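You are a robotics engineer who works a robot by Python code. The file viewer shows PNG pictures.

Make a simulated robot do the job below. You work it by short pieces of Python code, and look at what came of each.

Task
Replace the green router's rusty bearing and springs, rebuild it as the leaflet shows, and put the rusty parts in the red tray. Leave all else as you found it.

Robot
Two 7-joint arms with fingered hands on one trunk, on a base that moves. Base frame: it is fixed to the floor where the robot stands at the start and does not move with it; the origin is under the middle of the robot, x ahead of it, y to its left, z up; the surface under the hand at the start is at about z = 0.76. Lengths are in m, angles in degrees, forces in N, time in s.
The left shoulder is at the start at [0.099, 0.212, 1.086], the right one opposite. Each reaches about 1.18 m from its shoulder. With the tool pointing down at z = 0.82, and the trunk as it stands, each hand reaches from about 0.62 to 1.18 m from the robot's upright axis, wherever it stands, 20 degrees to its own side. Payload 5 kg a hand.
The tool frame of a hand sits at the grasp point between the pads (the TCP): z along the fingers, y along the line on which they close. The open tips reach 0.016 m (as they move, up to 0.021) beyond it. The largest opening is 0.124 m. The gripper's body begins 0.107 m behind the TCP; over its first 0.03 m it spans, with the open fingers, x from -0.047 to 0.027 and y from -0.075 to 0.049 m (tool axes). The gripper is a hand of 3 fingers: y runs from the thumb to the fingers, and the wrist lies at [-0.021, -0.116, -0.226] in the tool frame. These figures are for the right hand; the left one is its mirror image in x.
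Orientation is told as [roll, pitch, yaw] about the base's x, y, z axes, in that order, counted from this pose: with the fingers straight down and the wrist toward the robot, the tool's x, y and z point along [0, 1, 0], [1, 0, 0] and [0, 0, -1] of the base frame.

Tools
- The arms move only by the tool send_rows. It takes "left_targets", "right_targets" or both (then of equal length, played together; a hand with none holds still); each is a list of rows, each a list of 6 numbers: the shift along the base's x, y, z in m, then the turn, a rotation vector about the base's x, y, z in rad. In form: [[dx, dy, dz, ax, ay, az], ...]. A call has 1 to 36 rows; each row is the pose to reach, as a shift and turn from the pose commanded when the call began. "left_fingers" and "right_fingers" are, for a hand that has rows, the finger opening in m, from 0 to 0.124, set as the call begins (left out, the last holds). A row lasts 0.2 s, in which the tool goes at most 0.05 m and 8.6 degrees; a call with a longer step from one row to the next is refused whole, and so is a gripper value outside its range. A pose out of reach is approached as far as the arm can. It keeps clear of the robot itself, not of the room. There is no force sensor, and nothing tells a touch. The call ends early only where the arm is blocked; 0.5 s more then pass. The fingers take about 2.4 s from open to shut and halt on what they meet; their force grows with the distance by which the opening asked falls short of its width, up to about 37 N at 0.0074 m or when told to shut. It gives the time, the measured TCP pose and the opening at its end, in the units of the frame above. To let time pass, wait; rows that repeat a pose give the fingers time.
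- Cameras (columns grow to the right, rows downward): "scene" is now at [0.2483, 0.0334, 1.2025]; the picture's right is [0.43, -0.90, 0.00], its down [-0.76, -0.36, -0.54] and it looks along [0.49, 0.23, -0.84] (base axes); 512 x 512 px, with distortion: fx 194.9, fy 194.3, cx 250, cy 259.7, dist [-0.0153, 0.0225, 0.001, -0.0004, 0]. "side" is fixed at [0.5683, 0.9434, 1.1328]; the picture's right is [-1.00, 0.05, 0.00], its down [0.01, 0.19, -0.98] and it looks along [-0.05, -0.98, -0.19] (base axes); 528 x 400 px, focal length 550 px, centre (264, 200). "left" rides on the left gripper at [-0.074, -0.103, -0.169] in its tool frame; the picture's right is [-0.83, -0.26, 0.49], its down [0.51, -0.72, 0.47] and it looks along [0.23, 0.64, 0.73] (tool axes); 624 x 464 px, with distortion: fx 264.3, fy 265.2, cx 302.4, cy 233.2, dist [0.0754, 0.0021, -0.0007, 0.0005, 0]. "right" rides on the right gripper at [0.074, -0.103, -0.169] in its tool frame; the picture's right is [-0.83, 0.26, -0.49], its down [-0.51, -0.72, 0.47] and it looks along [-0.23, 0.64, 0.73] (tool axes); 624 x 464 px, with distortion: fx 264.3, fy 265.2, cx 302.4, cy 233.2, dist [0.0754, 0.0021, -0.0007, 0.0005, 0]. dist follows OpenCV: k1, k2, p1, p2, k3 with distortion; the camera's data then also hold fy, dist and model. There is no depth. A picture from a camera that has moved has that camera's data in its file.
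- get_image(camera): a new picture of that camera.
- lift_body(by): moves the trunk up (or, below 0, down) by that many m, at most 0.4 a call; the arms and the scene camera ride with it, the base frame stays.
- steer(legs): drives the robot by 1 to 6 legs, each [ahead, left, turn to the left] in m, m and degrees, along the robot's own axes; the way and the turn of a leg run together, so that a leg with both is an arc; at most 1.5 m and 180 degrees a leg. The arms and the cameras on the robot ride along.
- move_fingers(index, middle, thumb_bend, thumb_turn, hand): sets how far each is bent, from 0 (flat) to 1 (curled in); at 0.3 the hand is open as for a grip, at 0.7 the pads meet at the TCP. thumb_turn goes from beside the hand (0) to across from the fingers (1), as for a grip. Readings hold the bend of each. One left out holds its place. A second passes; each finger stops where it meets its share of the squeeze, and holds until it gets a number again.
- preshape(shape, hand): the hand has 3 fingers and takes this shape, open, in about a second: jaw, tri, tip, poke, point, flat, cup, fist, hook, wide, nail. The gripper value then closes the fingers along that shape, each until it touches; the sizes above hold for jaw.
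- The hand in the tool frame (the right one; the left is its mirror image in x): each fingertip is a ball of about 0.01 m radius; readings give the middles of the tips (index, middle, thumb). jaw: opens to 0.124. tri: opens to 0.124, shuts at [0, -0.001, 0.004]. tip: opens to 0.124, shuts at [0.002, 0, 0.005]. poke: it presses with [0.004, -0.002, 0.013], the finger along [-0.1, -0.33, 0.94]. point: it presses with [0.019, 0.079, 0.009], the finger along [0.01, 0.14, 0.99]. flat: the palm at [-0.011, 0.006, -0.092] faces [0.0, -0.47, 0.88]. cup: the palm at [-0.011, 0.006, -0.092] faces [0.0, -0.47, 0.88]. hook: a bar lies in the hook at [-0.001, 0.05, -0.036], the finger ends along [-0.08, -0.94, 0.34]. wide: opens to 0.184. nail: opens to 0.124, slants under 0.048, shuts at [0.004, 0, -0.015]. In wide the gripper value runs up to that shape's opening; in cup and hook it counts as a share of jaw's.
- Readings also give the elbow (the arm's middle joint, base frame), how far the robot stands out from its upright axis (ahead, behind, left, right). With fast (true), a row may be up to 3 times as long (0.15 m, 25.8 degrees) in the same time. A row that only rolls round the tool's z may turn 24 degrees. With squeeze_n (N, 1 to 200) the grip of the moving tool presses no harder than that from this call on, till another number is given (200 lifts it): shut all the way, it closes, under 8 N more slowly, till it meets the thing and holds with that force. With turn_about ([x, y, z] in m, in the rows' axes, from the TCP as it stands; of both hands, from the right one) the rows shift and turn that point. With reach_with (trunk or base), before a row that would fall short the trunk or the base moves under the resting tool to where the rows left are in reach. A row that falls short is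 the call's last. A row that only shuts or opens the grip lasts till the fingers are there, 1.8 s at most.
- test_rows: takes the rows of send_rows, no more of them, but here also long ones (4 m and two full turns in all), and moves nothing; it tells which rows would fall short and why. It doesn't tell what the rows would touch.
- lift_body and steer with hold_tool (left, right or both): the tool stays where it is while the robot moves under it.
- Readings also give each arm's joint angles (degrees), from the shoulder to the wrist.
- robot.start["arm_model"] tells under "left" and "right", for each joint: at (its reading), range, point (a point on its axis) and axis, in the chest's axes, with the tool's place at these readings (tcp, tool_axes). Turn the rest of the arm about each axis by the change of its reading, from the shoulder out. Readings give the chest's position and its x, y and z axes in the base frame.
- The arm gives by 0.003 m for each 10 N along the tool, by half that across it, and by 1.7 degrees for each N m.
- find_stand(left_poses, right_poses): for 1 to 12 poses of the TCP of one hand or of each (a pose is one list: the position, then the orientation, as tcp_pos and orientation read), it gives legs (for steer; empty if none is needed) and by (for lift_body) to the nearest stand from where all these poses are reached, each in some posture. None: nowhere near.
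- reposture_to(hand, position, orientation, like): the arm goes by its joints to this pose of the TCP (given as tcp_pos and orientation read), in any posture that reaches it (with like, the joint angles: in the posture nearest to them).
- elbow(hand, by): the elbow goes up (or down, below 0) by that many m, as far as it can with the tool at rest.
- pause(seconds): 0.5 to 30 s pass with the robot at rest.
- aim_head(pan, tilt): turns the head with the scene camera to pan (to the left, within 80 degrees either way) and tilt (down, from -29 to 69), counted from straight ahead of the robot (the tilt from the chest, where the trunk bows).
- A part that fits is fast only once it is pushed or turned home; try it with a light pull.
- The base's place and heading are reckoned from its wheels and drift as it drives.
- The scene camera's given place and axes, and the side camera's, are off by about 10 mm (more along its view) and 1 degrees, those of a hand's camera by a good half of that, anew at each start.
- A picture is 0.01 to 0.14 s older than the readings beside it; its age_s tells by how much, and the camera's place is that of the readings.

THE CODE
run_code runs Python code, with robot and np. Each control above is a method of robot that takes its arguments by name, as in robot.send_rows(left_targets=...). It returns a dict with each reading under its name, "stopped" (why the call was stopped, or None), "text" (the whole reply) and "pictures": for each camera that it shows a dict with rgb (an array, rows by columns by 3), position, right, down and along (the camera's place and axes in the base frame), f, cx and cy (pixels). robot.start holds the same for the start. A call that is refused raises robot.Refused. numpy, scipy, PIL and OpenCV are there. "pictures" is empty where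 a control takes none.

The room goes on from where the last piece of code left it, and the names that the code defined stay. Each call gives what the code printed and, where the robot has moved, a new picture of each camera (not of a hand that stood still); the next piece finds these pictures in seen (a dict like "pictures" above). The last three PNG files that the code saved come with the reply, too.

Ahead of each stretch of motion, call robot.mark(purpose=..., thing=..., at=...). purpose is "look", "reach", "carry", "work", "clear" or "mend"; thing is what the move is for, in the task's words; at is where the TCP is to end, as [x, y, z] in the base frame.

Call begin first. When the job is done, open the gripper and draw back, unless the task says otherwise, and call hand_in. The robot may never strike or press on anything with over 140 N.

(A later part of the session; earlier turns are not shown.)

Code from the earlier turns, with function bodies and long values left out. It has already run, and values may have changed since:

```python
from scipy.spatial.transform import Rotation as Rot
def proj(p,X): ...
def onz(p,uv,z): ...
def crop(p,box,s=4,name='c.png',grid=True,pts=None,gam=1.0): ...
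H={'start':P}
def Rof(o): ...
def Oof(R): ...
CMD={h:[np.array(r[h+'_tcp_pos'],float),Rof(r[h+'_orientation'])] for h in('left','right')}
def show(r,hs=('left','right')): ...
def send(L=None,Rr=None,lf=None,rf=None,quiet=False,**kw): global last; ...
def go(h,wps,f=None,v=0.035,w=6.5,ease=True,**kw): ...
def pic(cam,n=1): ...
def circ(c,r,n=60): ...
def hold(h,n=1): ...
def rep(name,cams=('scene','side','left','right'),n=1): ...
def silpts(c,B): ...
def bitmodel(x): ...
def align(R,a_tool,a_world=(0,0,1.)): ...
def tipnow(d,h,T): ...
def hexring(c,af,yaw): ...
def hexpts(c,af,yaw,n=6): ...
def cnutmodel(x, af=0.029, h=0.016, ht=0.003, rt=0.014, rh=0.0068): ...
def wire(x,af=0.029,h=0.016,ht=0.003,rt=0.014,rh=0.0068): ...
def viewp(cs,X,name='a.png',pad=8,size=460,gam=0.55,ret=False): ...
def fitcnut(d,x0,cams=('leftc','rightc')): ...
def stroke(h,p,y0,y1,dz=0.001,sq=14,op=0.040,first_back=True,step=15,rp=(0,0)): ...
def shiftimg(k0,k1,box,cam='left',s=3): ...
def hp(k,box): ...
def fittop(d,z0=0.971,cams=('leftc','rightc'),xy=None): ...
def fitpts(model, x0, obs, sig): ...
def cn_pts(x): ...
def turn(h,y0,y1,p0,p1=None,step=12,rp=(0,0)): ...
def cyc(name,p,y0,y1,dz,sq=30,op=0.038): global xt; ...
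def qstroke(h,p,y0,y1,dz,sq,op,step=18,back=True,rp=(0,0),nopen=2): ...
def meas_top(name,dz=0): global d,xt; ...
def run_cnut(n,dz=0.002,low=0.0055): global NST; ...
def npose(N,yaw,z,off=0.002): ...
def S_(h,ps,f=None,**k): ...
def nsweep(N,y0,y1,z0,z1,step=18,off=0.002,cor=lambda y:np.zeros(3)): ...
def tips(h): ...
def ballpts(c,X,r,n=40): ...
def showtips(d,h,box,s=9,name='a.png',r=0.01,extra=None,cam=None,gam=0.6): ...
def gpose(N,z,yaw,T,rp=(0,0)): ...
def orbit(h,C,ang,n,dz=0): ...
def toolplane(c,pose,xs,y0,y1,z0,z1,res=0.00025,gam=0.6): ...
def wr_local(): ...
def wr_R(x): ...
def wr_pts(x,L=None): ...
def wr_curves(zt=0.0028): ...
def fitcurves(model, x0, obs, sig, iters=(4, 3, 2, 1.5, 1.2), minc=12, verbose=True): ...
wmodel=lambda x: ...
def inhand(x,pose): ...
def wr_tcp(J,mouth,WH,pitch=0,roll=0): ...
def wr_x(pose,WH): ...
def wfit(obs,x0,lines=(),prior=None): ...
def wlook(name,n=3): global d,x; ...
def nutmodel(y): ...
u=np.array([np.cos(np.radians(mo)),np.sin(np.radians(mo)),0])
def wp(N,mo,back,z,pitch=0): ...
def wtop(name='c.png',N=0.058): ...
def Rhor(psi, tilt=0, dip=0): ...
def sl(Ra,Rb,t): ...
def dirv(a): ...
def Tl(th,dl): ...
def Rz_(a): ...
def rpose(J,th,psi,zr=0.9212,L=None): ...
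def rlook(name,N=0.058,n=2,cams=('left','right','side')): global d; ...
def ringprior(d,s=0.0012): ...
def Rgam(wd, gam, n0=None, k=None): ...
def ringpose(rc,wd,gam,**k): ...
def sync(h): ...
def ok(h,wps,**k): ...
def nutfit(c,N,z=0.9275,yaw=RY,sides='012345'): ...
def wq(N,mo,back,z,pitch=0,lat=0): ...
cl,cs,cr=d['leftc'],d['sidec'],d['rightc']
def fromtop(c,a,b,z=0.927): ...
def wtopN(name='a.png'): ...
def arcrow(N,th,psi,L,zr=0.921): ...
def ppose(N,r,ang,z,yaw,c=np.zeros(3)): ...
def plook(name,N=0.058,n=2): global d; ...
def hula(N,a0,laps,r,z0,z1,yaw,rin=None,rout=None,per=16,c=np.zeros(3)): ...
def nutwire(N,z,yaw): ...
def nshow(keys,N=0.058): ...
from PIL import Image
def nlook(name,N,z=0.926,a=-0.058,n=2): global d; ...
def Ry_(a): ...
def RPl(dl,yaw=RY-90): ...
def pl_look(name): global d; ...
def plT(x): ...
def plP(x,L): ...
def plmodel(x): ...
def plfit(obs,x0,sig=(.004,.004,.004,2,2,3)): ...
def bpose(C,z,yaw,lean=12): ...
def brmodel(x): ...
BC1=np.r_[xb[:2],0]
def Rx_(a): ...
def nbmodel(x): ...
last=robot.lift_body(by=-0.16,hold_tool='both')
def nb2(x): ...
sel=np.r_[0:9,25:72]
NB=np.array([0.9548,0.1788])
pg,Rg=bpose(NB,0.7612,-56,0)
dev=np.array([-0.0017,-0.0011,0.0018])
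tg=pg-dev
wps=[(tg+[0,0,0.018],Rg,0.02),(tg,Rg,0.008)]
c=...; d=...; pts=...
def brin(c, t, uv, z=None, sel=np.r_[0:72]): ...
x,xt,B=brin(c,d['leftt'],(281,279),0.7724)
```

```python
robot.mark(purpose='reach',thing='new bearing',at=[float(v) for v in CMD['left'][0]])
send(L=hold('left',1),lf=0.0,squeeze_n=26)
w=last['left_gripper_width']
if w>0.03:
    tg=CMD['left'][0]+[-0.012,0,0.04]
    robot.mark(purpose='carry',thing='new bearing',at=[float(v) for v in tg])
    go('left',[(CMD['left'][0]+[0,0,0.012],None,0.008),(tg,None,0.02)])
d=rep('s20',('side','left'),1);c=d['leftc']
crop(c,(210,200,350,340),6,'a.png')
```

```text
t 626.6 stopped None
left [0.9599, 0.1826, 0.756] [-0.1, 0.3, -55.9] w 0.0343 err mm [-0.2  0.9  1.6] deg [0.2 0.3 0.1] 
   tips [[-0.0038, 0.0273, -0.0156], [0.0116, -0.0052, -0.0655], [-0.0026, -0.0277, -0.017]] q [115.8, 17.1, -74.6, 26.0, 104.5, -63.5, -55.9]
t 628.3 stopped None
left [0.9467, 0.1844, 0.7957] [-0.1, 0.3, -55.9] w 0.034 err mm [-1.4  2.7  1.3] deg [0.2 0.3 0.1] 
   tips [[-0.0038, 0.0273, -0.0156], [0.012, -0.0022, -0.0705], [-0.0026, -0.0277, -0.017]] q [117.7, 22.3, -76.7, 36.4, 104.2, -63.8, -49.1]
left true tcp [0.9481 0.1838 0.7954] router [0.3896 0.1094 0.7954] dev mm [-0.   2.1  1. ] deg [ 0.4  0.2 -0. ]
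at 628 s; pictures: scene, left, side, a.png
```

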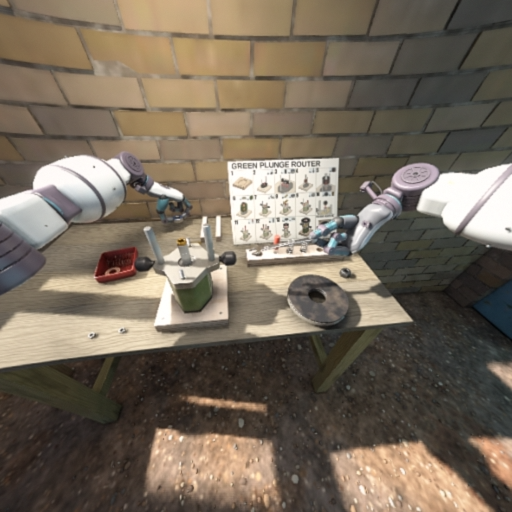

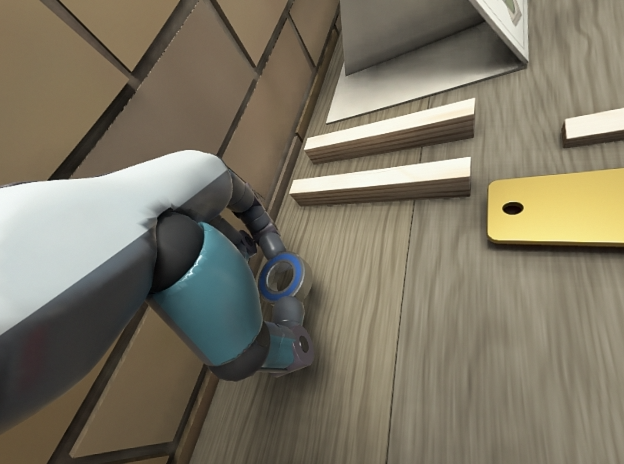

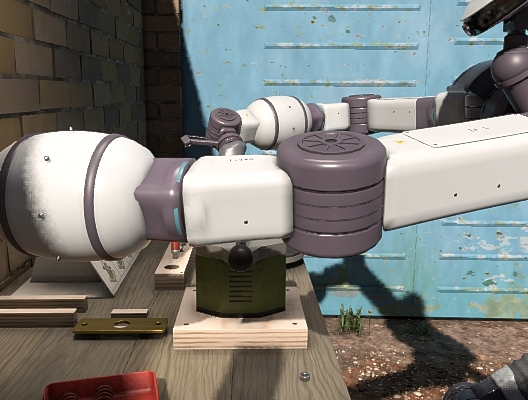

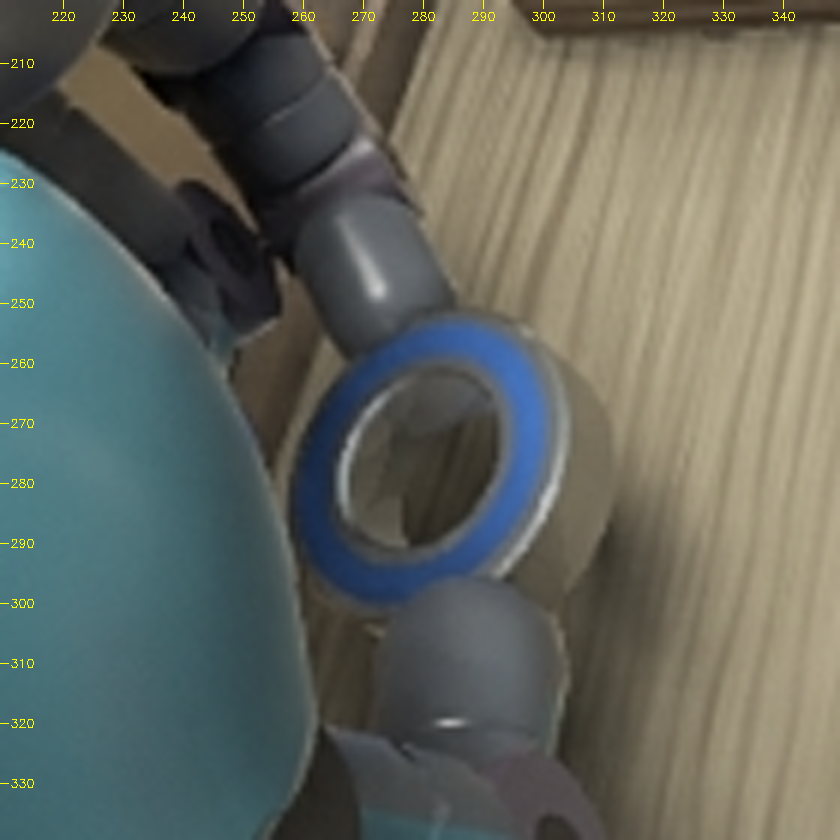

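```python
def ringT(x,t,rs=(0.0184,0.0119,0.021)):
    # x: top centre in tool frame (3), tilt about tool x,y (rad)
    p,R=t;Q=Rot.from_rotvec([x[3],x[4],0]).as_matrix();a=np.linspace(0,2*np.pi,72,endpoint=False);u=np.c_[np.cos(a),np.sin(a),0*a]
    f=lambda r,dz:p+((u*r+[0,0,dz])@Q.T+x[:3])@R.T
    return {'blue':f(rs[0],0),'in':f(rs[1],0),'top':f(rs[2],0.0005),'bot':f(rs[2],0.012),'inb':f(rs[1],0.012)}
t=d['leftt']
x0=np.array([-0.003,-0.0005,-0.018,0,0])
B=ringT(x0,t);m=proj(c,B['top']);print([(i,m[i].round()) for i in range(0,72,6)])
crop(c,(240,235,330,325),9,'a.png',pts=np.vstack([proj(c,v) for v in B.values()]))
print({k:last[k] for k in last if 'chest' in k})
Image.fromarray(pic('right',1)['rgb']).save('b.png')
```

```text
[(0, array([257., 290.])), (6, array([258., 277.])), (12, array([264., 264.])), (18, array([274., 255.])), (24, array([285., 251.])), (30, array([296., 254.])), (36, array([302., 263.])), (42, array([303., 277.])), (48, array([297., 291.])), (54, array([285., 302.])), (60, array([272., 305.])), (66, array([262., 300.]))]
{'chest position': [-0.0052, 0.001, 1.1012], 'chest axes': [[0.809, -0.0021, -0.5879], [0.0026, 1.0, 0.0], [0.5879, -0.0015, 0.809]]}
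at 628 s; pictures: a.png, b.png
```

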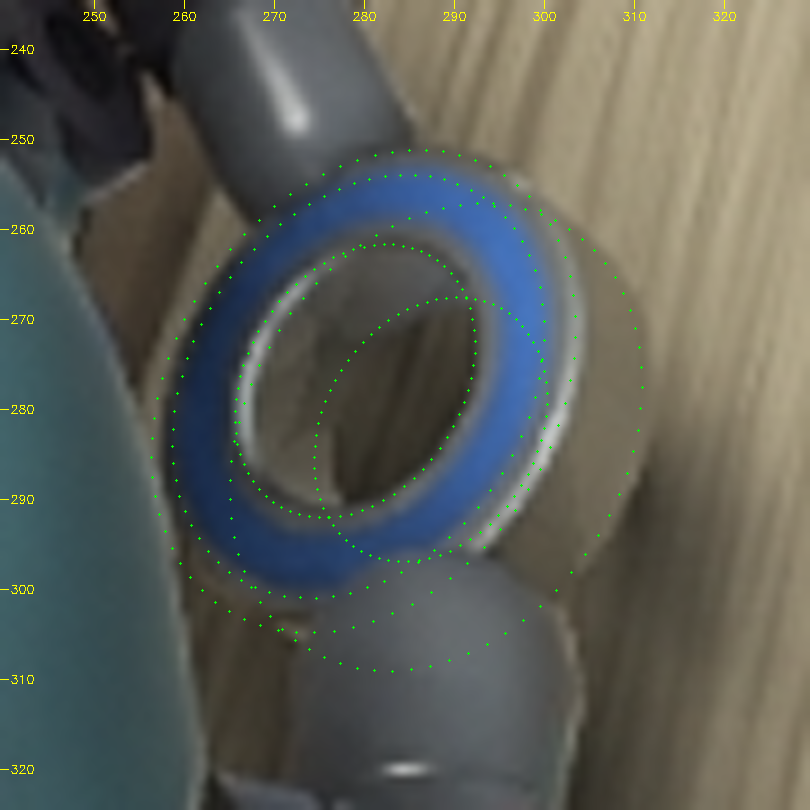

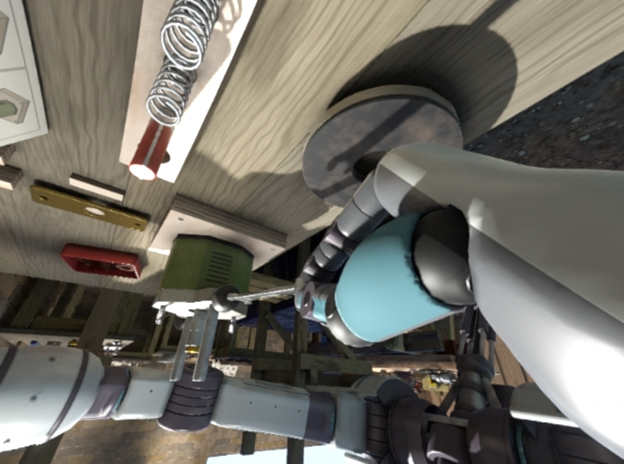

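```python
def bfit(c,t,x0,extra=[],sig=[0.002,0.002,0.002,0.1,0.1]):
    return fitcurves(lambda x:ringT(x,t),x0,[(c,'blue',np.r_[0:50,61:72]),(c,'in',np.r_[0:72]),(c,'bot',np.r_[30:52]),(c,'top',np.r_[30:50])]+extra,sig,iters=(2,1.5,1.2,1))
BH=bfit(c,t,x0);print(BH[:3].round(4),np.degrees(BH[3:]).round(1))
crop(c,(240,235,330,325),9,'a.png',pts=np.vstack([proj(c,v) for v in ringT(BH,t).values()]))
print(CMD['left'][0],last['left_elbow'] if 'left_elbow' in last else [k for k in last])
print(ok('left',[((0.90,0.20,0.84),[0,0,-50]),((0.80,0.20,0.88),[0,0,-42])]))
```

```text
fit n [53, 59, 16, 18] med px 0.27
[-0.0042 -0.0011 -0.0195] [-0.2  1.8]
[0.9481 0.1817 0.7944] [0.465, 0.3578, 1.0323]
True
at 628 s; pictures: scene, side, a.png
```

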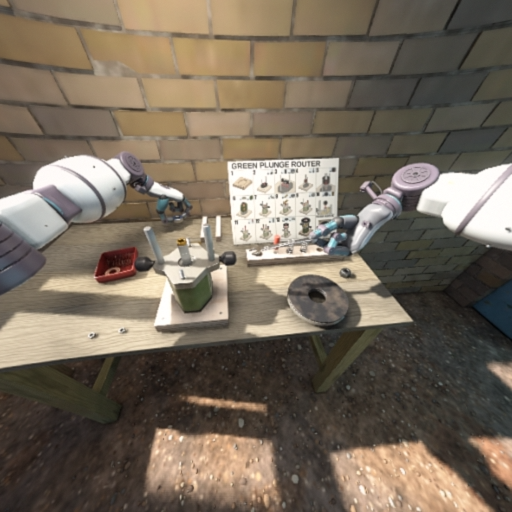

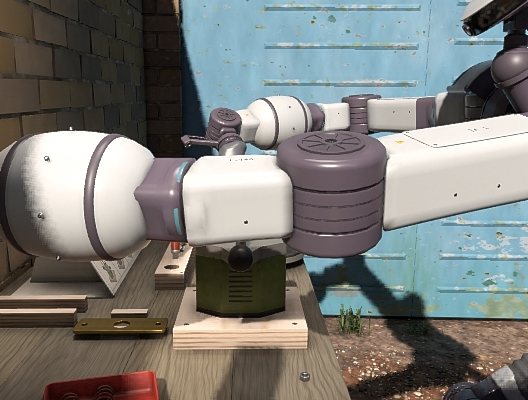

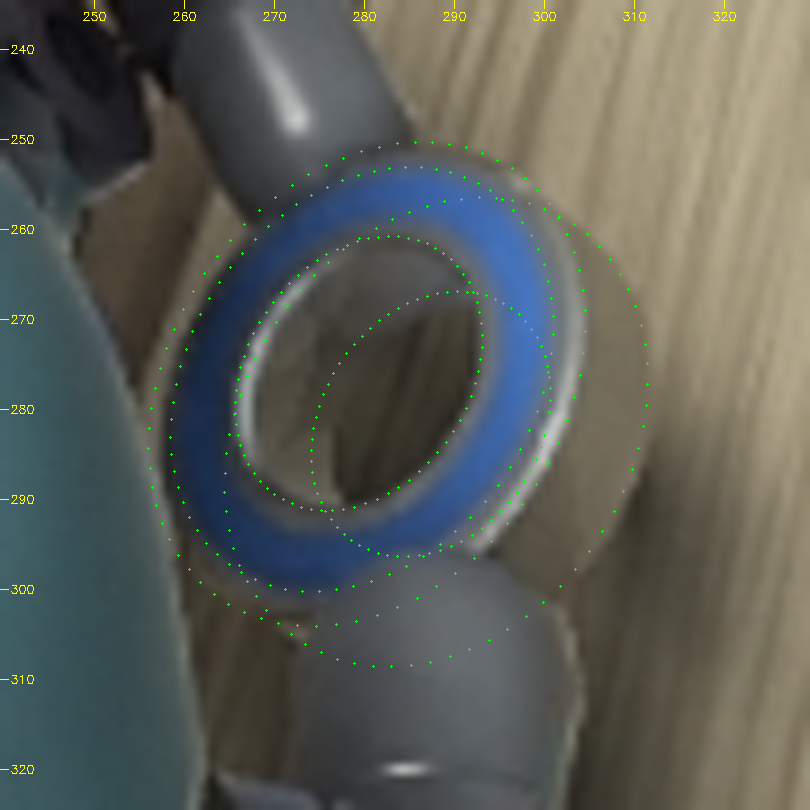

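```python
BHt=np.array([-0.004,-0.001,-0.0187])
def hpose(C,zb,yaw,lean):
    # pose for bearing centre over C with its bottom centre at zb
    R=Rof([0,0,yaw])@Ry_(-lean);return np.r_[C[:2],zb]-R@(BHt+[0,0,0.012]),R
pa,Ra=hpose(BC1,0.985,-28,2)
robot.mark(purpose='carry',thing='new bearing',at=[float(v) for v in pa])
go('left',[((0.90,0.195,0.84),[0,0,-50]),((0.78,0.18,0.89),[0,0,-40])],v=0.035)
last=robot.lift_body(by=0.15);print(last['stopped'],last['chest position'])
sync('left');sync('right');show(last)
wps=[((0.66,0.125,1.035),[0,0,-32]),(pa+[0.004,0.001,0.045],Ra),(pa,Ra,0.015)]
print(pa,ok('left',wps))
```

```text
t 630.4 stopped None
left [0.7794, 0.1806, 0.8895] [-0.1, 0.5, -40.2] w 0.0337 err mm [-0.6  0.6 -0.5] deg [ 0.2  0.4 -0.2] 
   tips [[-0.0038, 0.0273, -0.0156], [0.012, -0.0022, -0.0705], [-0.0026, -0.0277, -0.017]] q [124.2, 48.2, -84.3, 90.9, 87.0, -57.8, 3.1]
None [-0.0306, -0.0003, 1.2421]
t 632.9 stopped None
left [0.7804, 0.179, 1.0381] [-0.3, 0.3, -40.3] w 0.0337 err mm [ 0.9 -1.3 -1.9] deg [0. 0. 0.] 
   tips [[-0.0038, 0.0273, -0.0156], [0.012, -0.0022, -0.0705], [-0.0026, -0.0277, -0.017]] q [94.8, 38.7, -49.4, 85.7, 71.4, -76.4, -3.5]
right [0.559, -0.234, 1.093] [-104.0, 72.4, 171.5] w 0.0 err mm [ 1.  -0.4 -1.2] deg [0. 0. 0.] 
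   tips [[0.0046, 0.0033, 0.0048], [-0.0124, -0.0021, -0.0716], [0.0011, -0.0076, 0.0022]] q [80.7, 63.4, -45.8, 98.0, -46.7, 87.8, -54.7]
[0.5581 0.0894 0.9782] True
at 633 s; pictures: scene, right, left, side
```

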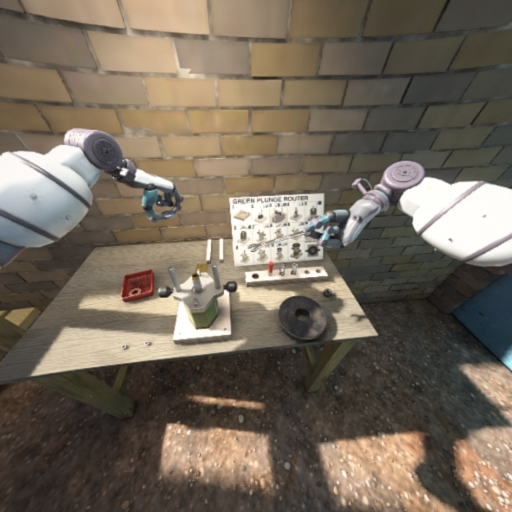

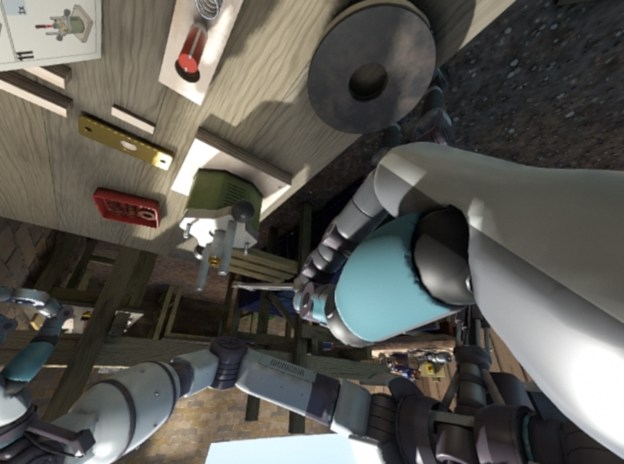

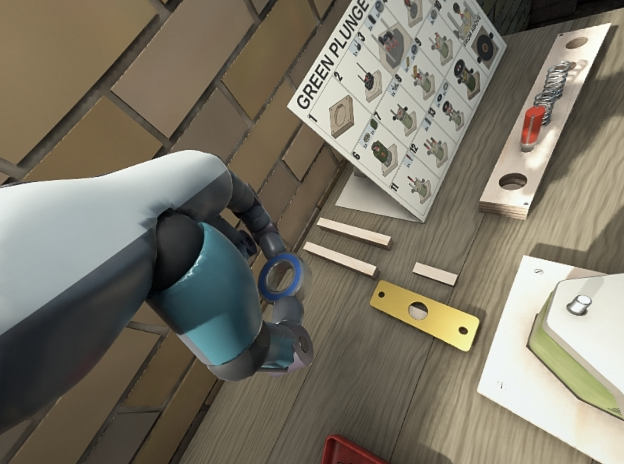

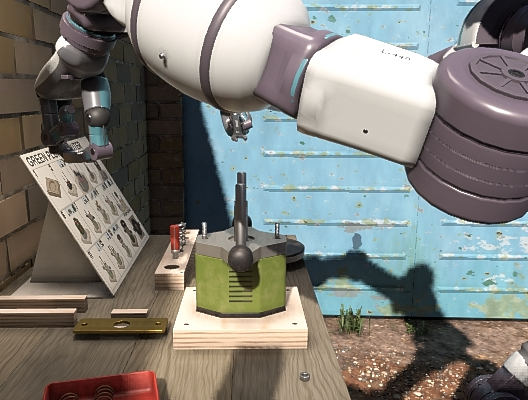

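```python
pa,Ra=hpose(BC1,0.976,-28,1)
wps=[((0.66,0.125,1.035),[0,0,-32]),(pa+[0.003,0.001,0.05],Ra),(pa,Ra,0.015)]
robot.mark(purpose='carry',thing='new bearing',at=[float(v) for v in pa])
if ok('left',wps): go('left',wps)
d=rep('s21',('scene','side','left','right'),1);c=d['leftc'];t=d['leftt']
BH=bfit(c,t,BH);print(BH[:3].round(4),np.degrees(BH[3:]).round(1))
B=ringT(BH,t);print('bottom centre',B['bot'].mean(0))
sp=[circ(np.r_[BC1,0.9675],0.0095,36),circ(np.r_[BC1,0.907],0.021,48)]
crop(c,(230,225,370,345),7,'a.png',pts=np.vstack([proj(c,v) for v in [B['blue'],B['bot']]+sp]))
crop(c,(230,225,370,345),7,'b.png')
cr=d['rightc'];u=proj(cr,np.array([np.r_[BC1,0.97]]))[0]
crop(cr,(u[0]-45,u[1]-45,u[0]+45,u[1]+45),9,'c.png',pts=np.vstack([proj(cr,v) for v in [B['blue'],B['bot']]+sp]))
```

```text
t 636.0 stopped None
left [0.558, 0.0898, 0.9683] [-0.6, 0.0, -27.9] w 0.0336 err mm [-0.2  0.3 -0.9] deg [ 0.4 -0.2  0.1] 
   tips [[-0.0038, 0.0273, -0.0156], [0.012, -0.0022, -0.0705], [-0.0026, -0.0277, -0.017]] q [81.5, 46.3, -52.3, 125.7, 52.1, -81.9, 38.0]
left true tcp [0.559  0.0879 0.9688] router [0.0032 0.003  0.9688] dev mm [ 0.8 -1.6 -0.4] deg [ 0.4 -0.1  0.2]
right true tcp [ 0.5577 -0.2332  1.0934] router [ 0.0106 -0.318   1.0934] dev mm [-0.3  0.4 -0.8] deg [ 0.1 -0.2  0.1]
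fit n [38, 68, 15, 20] med px 0.23
[-0.0038 -0.001  -0.0185] [ 4.2 -1.1]
bottom centre [0.5555 0.0852 0.9753]
Traceback (most recent call last):
  File "code257", line 8, in <module>
    sp=[circ(np.r_[BC1,0.9675],0.0095,36),circ(np.r_[BC1,0.907],0.021,48)]
        ~~~~^^^^^^^^^^^^^^^^^^^^^^^^^^^^^
  File "code20", line 7, in circ
    def circ(c,r,n=60): a=np.linspace(0,2*np.pi,n,endpoint=False);return np.array(c)+r*np.c_[np.cos(a),np.sin(a),0*a]
                                                                         ~~~~~~~~~~~^~~~~~~~~~~~~~~~~~~~~~~~~~~~~~~~~
ValueError: operands could not be broadcast together with shapes (4,) (36,3)
at 636 s; pictures: scene, left, side
```

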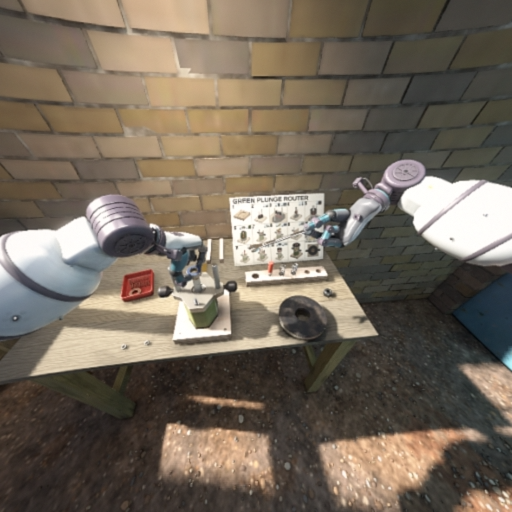

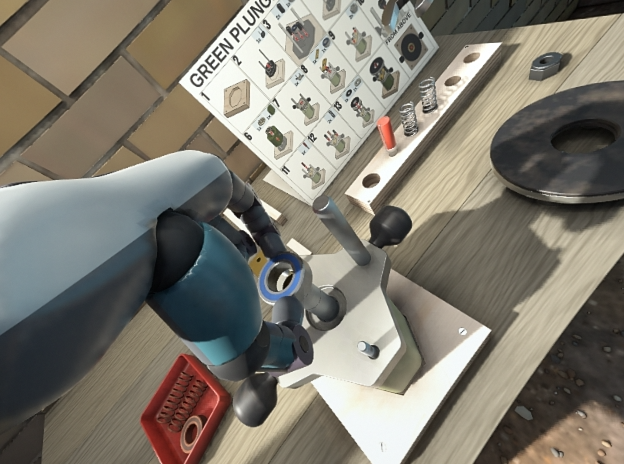

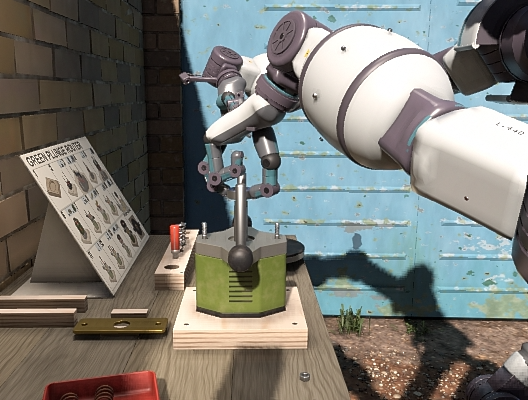

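```python
print(BC1)
C1=BC1[:2].copy()
def bview(name,BHx=None):
    d=H[name];c=d['leftc'];t=d['leftt'];B=ringT(BH if BHx is None else BHx,t)
    sp=[circ(np.r_[C1,0.9675],0.0095,36),circ(np.r_[C1,0.907],0.021,48)]
    crop(c,(230,225,370,345),7,'a.png',pts=np.vstack([proj(c,v) for v in [B['blue'],B['bot']]+sp]))
    crop(c,(230,225,370,345),7,'b.png')
    if 'rightc' in d:
        cr=d['rightc'];u=proj(cr,np.array([B['bot'].mean(0)]))[0]
        crop(cr,(u[0]-45,u[1]-45,u[0]+45,u[1]+45),9,'c.png',pts=np.vstack([proj(cr,v) for v in [B['blue'][::2],B['bot'][::2]]+sp]))
bview('s21')
```

```text
[0.5555 0.0865 0.    ]
at 636 s; pictures: a.png, b.png, c.png
```

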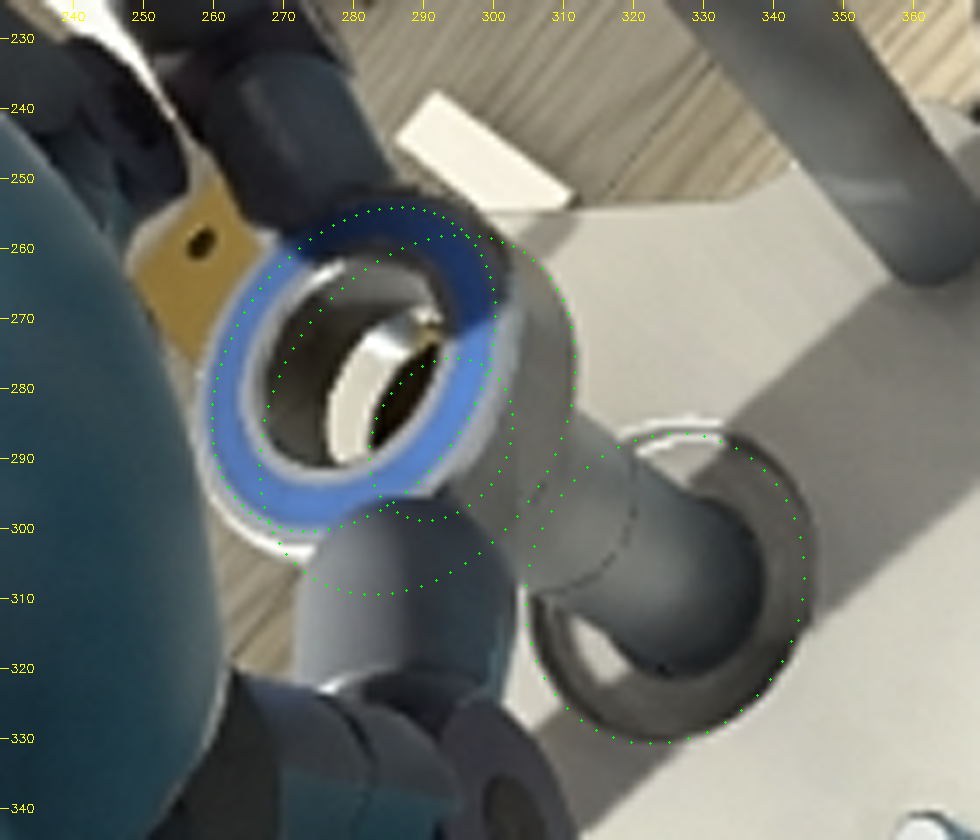

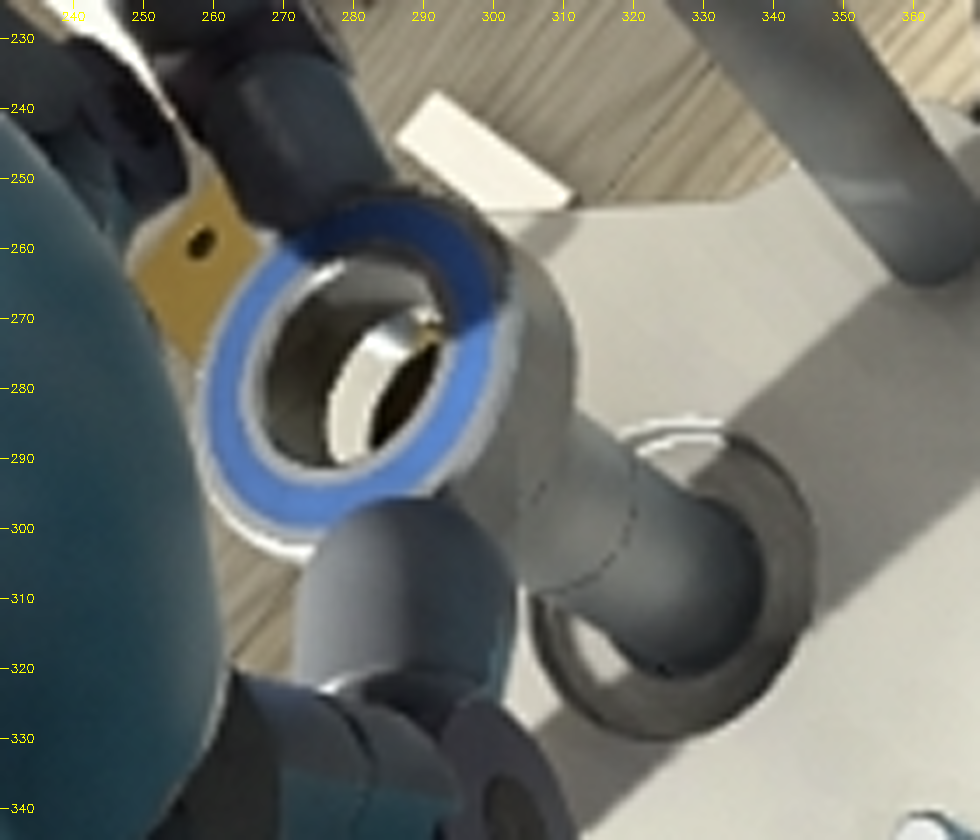

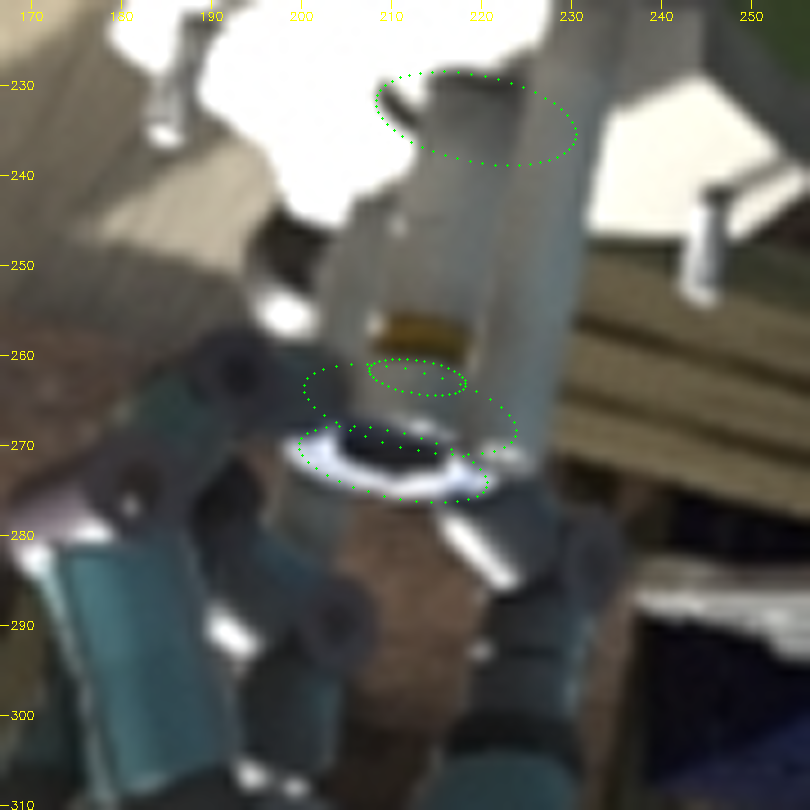

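```python
def pk(x): return {'rim':circ(np.r_[x[:2],0.907],x[2],72)}
m=proj(c,pk([*C1,0.0218])['rim']);vis=np.array([i for i in range(72) if not(m[i,0]<320 and m[i,1]<312)])
x=fitcurves(pk,[*C1,0.0218],[(c,'rim',vis)],[0.002,0.002,0.001],iters=(1.5,1.2,1));print(x.round(4))
crop(c,(295,275,355,340),12,'a.png',pts=proj(c,pk(x)['rim']))
PKC=x[:2].copy()
print('bearing',ringT(BH,t)['bot'].mean(0),ringT(BH,t)['blue'].mean(0))
```

```text
fit n [54] med px 0.21
[0.5553 0.0852 0.0218]
bearing [0.5555 0.0852 0.9753] [0.5564 0.0851 0.9873]
at 636 s; pictures: a.png
```

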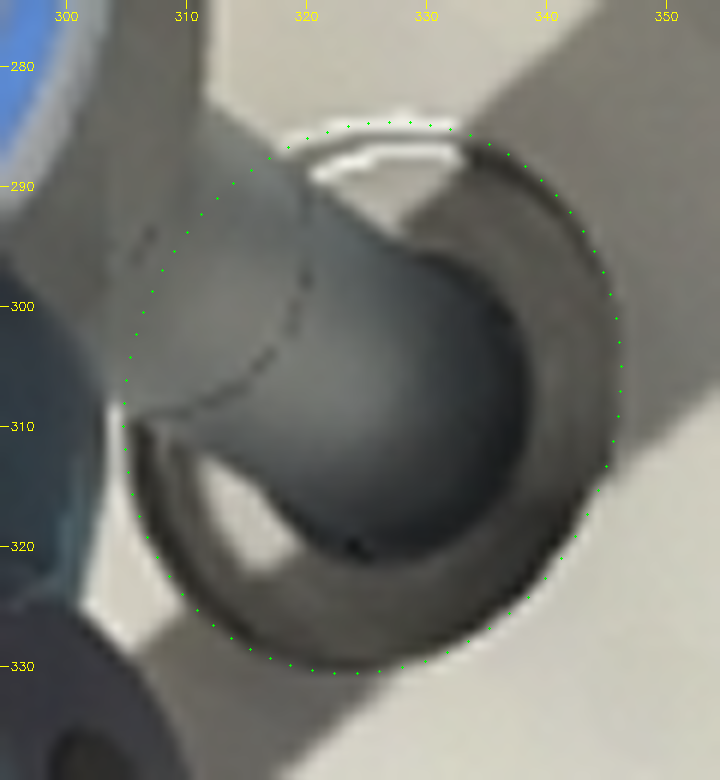

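```python
off=pa-hpose(PKC,0.9753,-28,1)[0];off[2]=0.0005;print(off)
p1,R1=hpose(PKC,0.955,-28,1);p2,R2=hpose(PKC,0.925,-28,4)
robot.mark(purpose='carry',thing='new bearing',at=[float(v) for v in hpose(PKC,0.907,-28,6)[0]+off])
go('left',[(p1+off,R1,0.005),(p2+off,R2,0.007)])
d=rep('s22',('side','left','right'),1);c=d['leftc'];t=d['leftt']
BH=bfit(c,t,BH);print(BH[:3].round(4),np.degrees(BH[3:]).round(1))
B=ringT(BH,t);print('bottom centre',B['bot'].mean(0),B['blue'].mean(0))
C1=PKC;bview('s22')
```

```text
[0.0002 0.0013 0.0005]
t 638.4 stopped None
left [0.559, 0.0895, 0.919] [-3.7, 0.1, -27.9] w 0.0339 err mm [1.  0.3 0.5] deg [ 0.3 -0.1  0.1] 
   tips [[-0.0038, 0.0259, -0.0148], [0.012, -0.0022, -0.0705], [-0.0026, -0.0277, -0.017]] q [76.5, 47.6, -53.2, 123.8, 50.5, -75.4, 37.3]
left true tcp [0.5584 0.0884 0.9203] router [0.0026 0.0034 0.9203] dev mm [ 0.4 -0.8  1.8] deg [ 0.4 -0.1  0.2]
right true tcp [ 0.5576 -0.2332  1.0939] router [ 0.0105 -0.3181  1.0939] dev mm [-0.4  0.4 -0.3] deg [ 0.1 -0.2  0. ]
fit n [27, 29, 18, 20] med px 0.36
[-0.0044 -0.0019 -0.0194] [ 6.7 -3.8]
bottom centre [0.5533 0.0857 0.9281] [0.5553 0.0864 0.9399]
at 638 s; pictures: scene, left, side, a.png, b.png, c.png
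```

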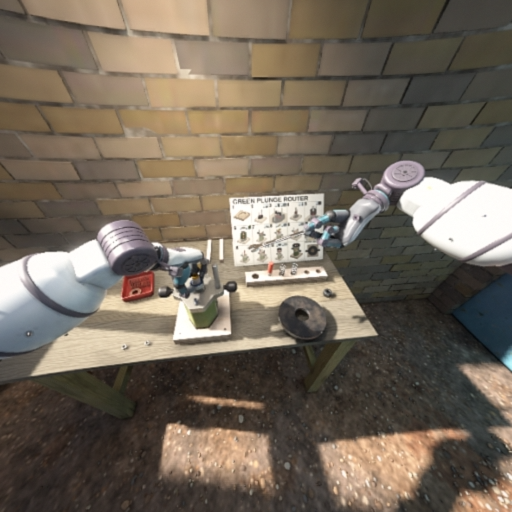

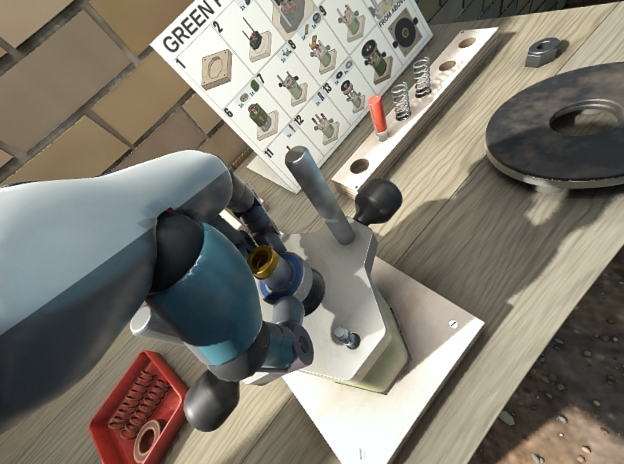

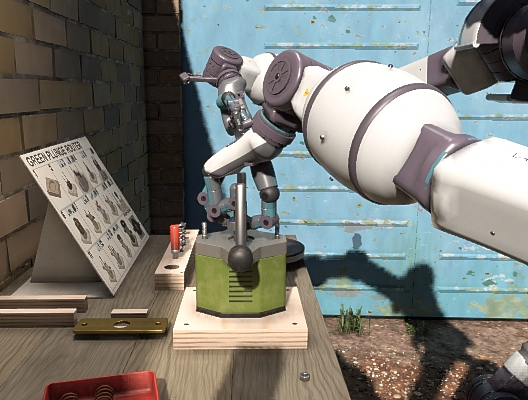

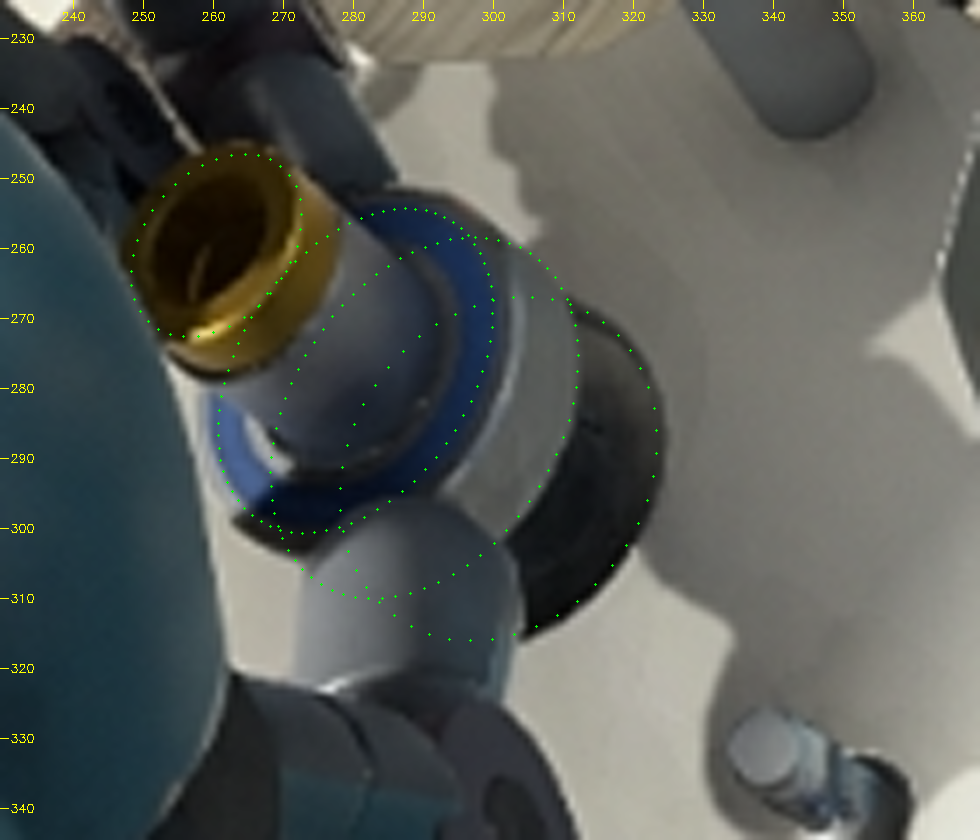

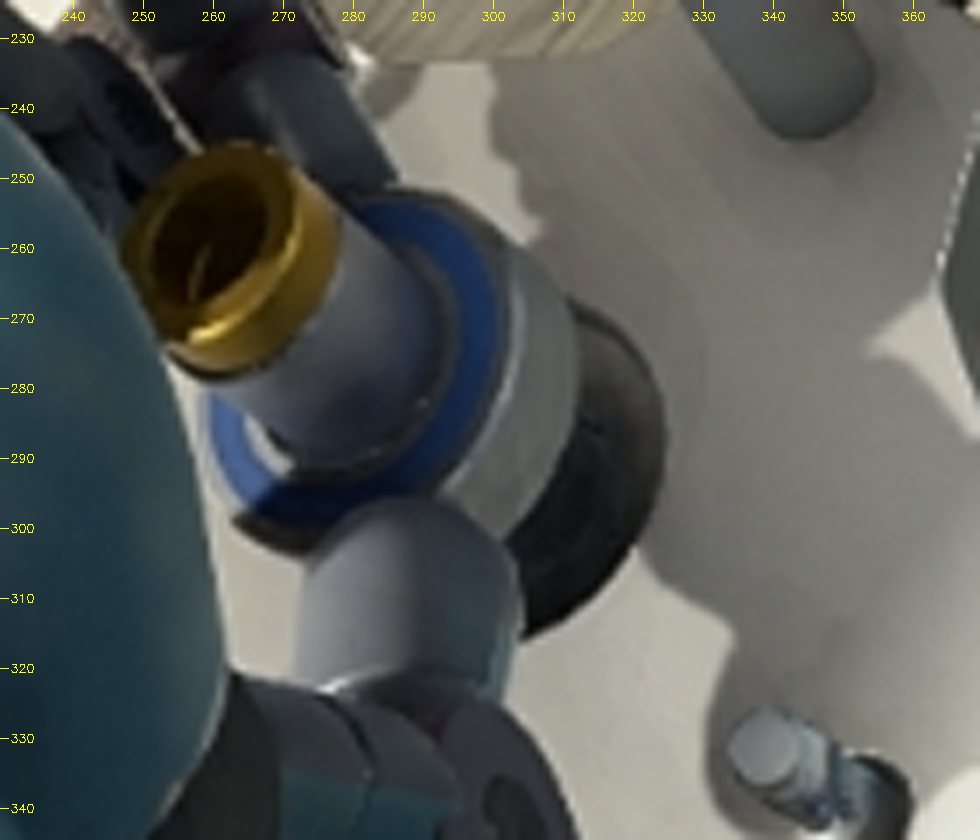

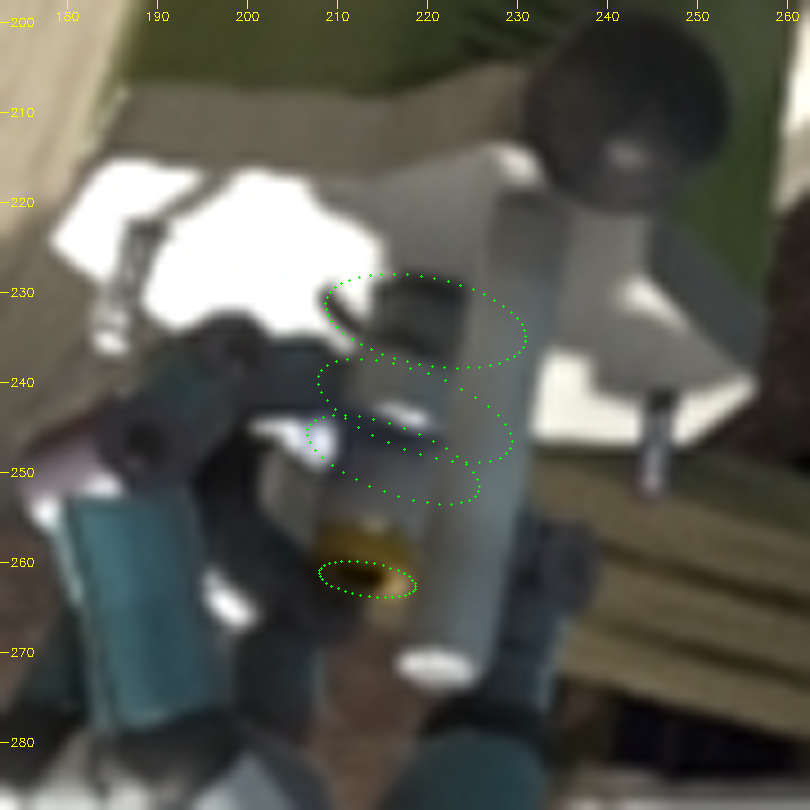

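```python
off=np.array([-0.0002,0.0006,-0.0008])
p3,R3=hpose(PKC,0.9088,-28,6)
go('left',[(p3+off,R3,0.005)])
d=rep('s23',('side','left','right'),1);c=d['leftc'];t=d['leftt']
BH=np.r_[BHt,0,0]
B=ringT(BH,t);print('bottom centre',B['bot'].mean(0),B['blue'].mean(0))
bview('s23')
```

```text
t 640.1 stopped None
left [0.5598, 0.0884, 0.9021] [-5.6, 0.0, -27.9] w 0.0339 err mm [2.2 0.2 1.2] deg [ 0.4 -0.2  0.1] 
   tips [[-0.0038, 0.0259, -0.0148], [0.0121, -0.0031, -0.0719], [-0.0026, -0.0277, -0.017]] q [74.4, 47.9, -53.1, 123.0, 50.3, -72.6, 36.9]
left true tcp [0.5585 0.0877 0.9018] router [0.0027 0.0028 0.9018] dev mm [ 0.9 -0.5  0.9] deg [ 0.4 -0.4  0.2]
right true tcp [ 0.5575 -0.2332  1.0939] router [ 0.0104 -0.318   1.0939] dev mm [-0.5  0.4 -0.3] deg [ 0.1 -0.2  0.1]
bottom centre [0.556  0.0852 0.9089] [0.5565 0.0862 0.9208]
at 640 s; pictures: scene, left, side, a.png, b.png, c.png
```

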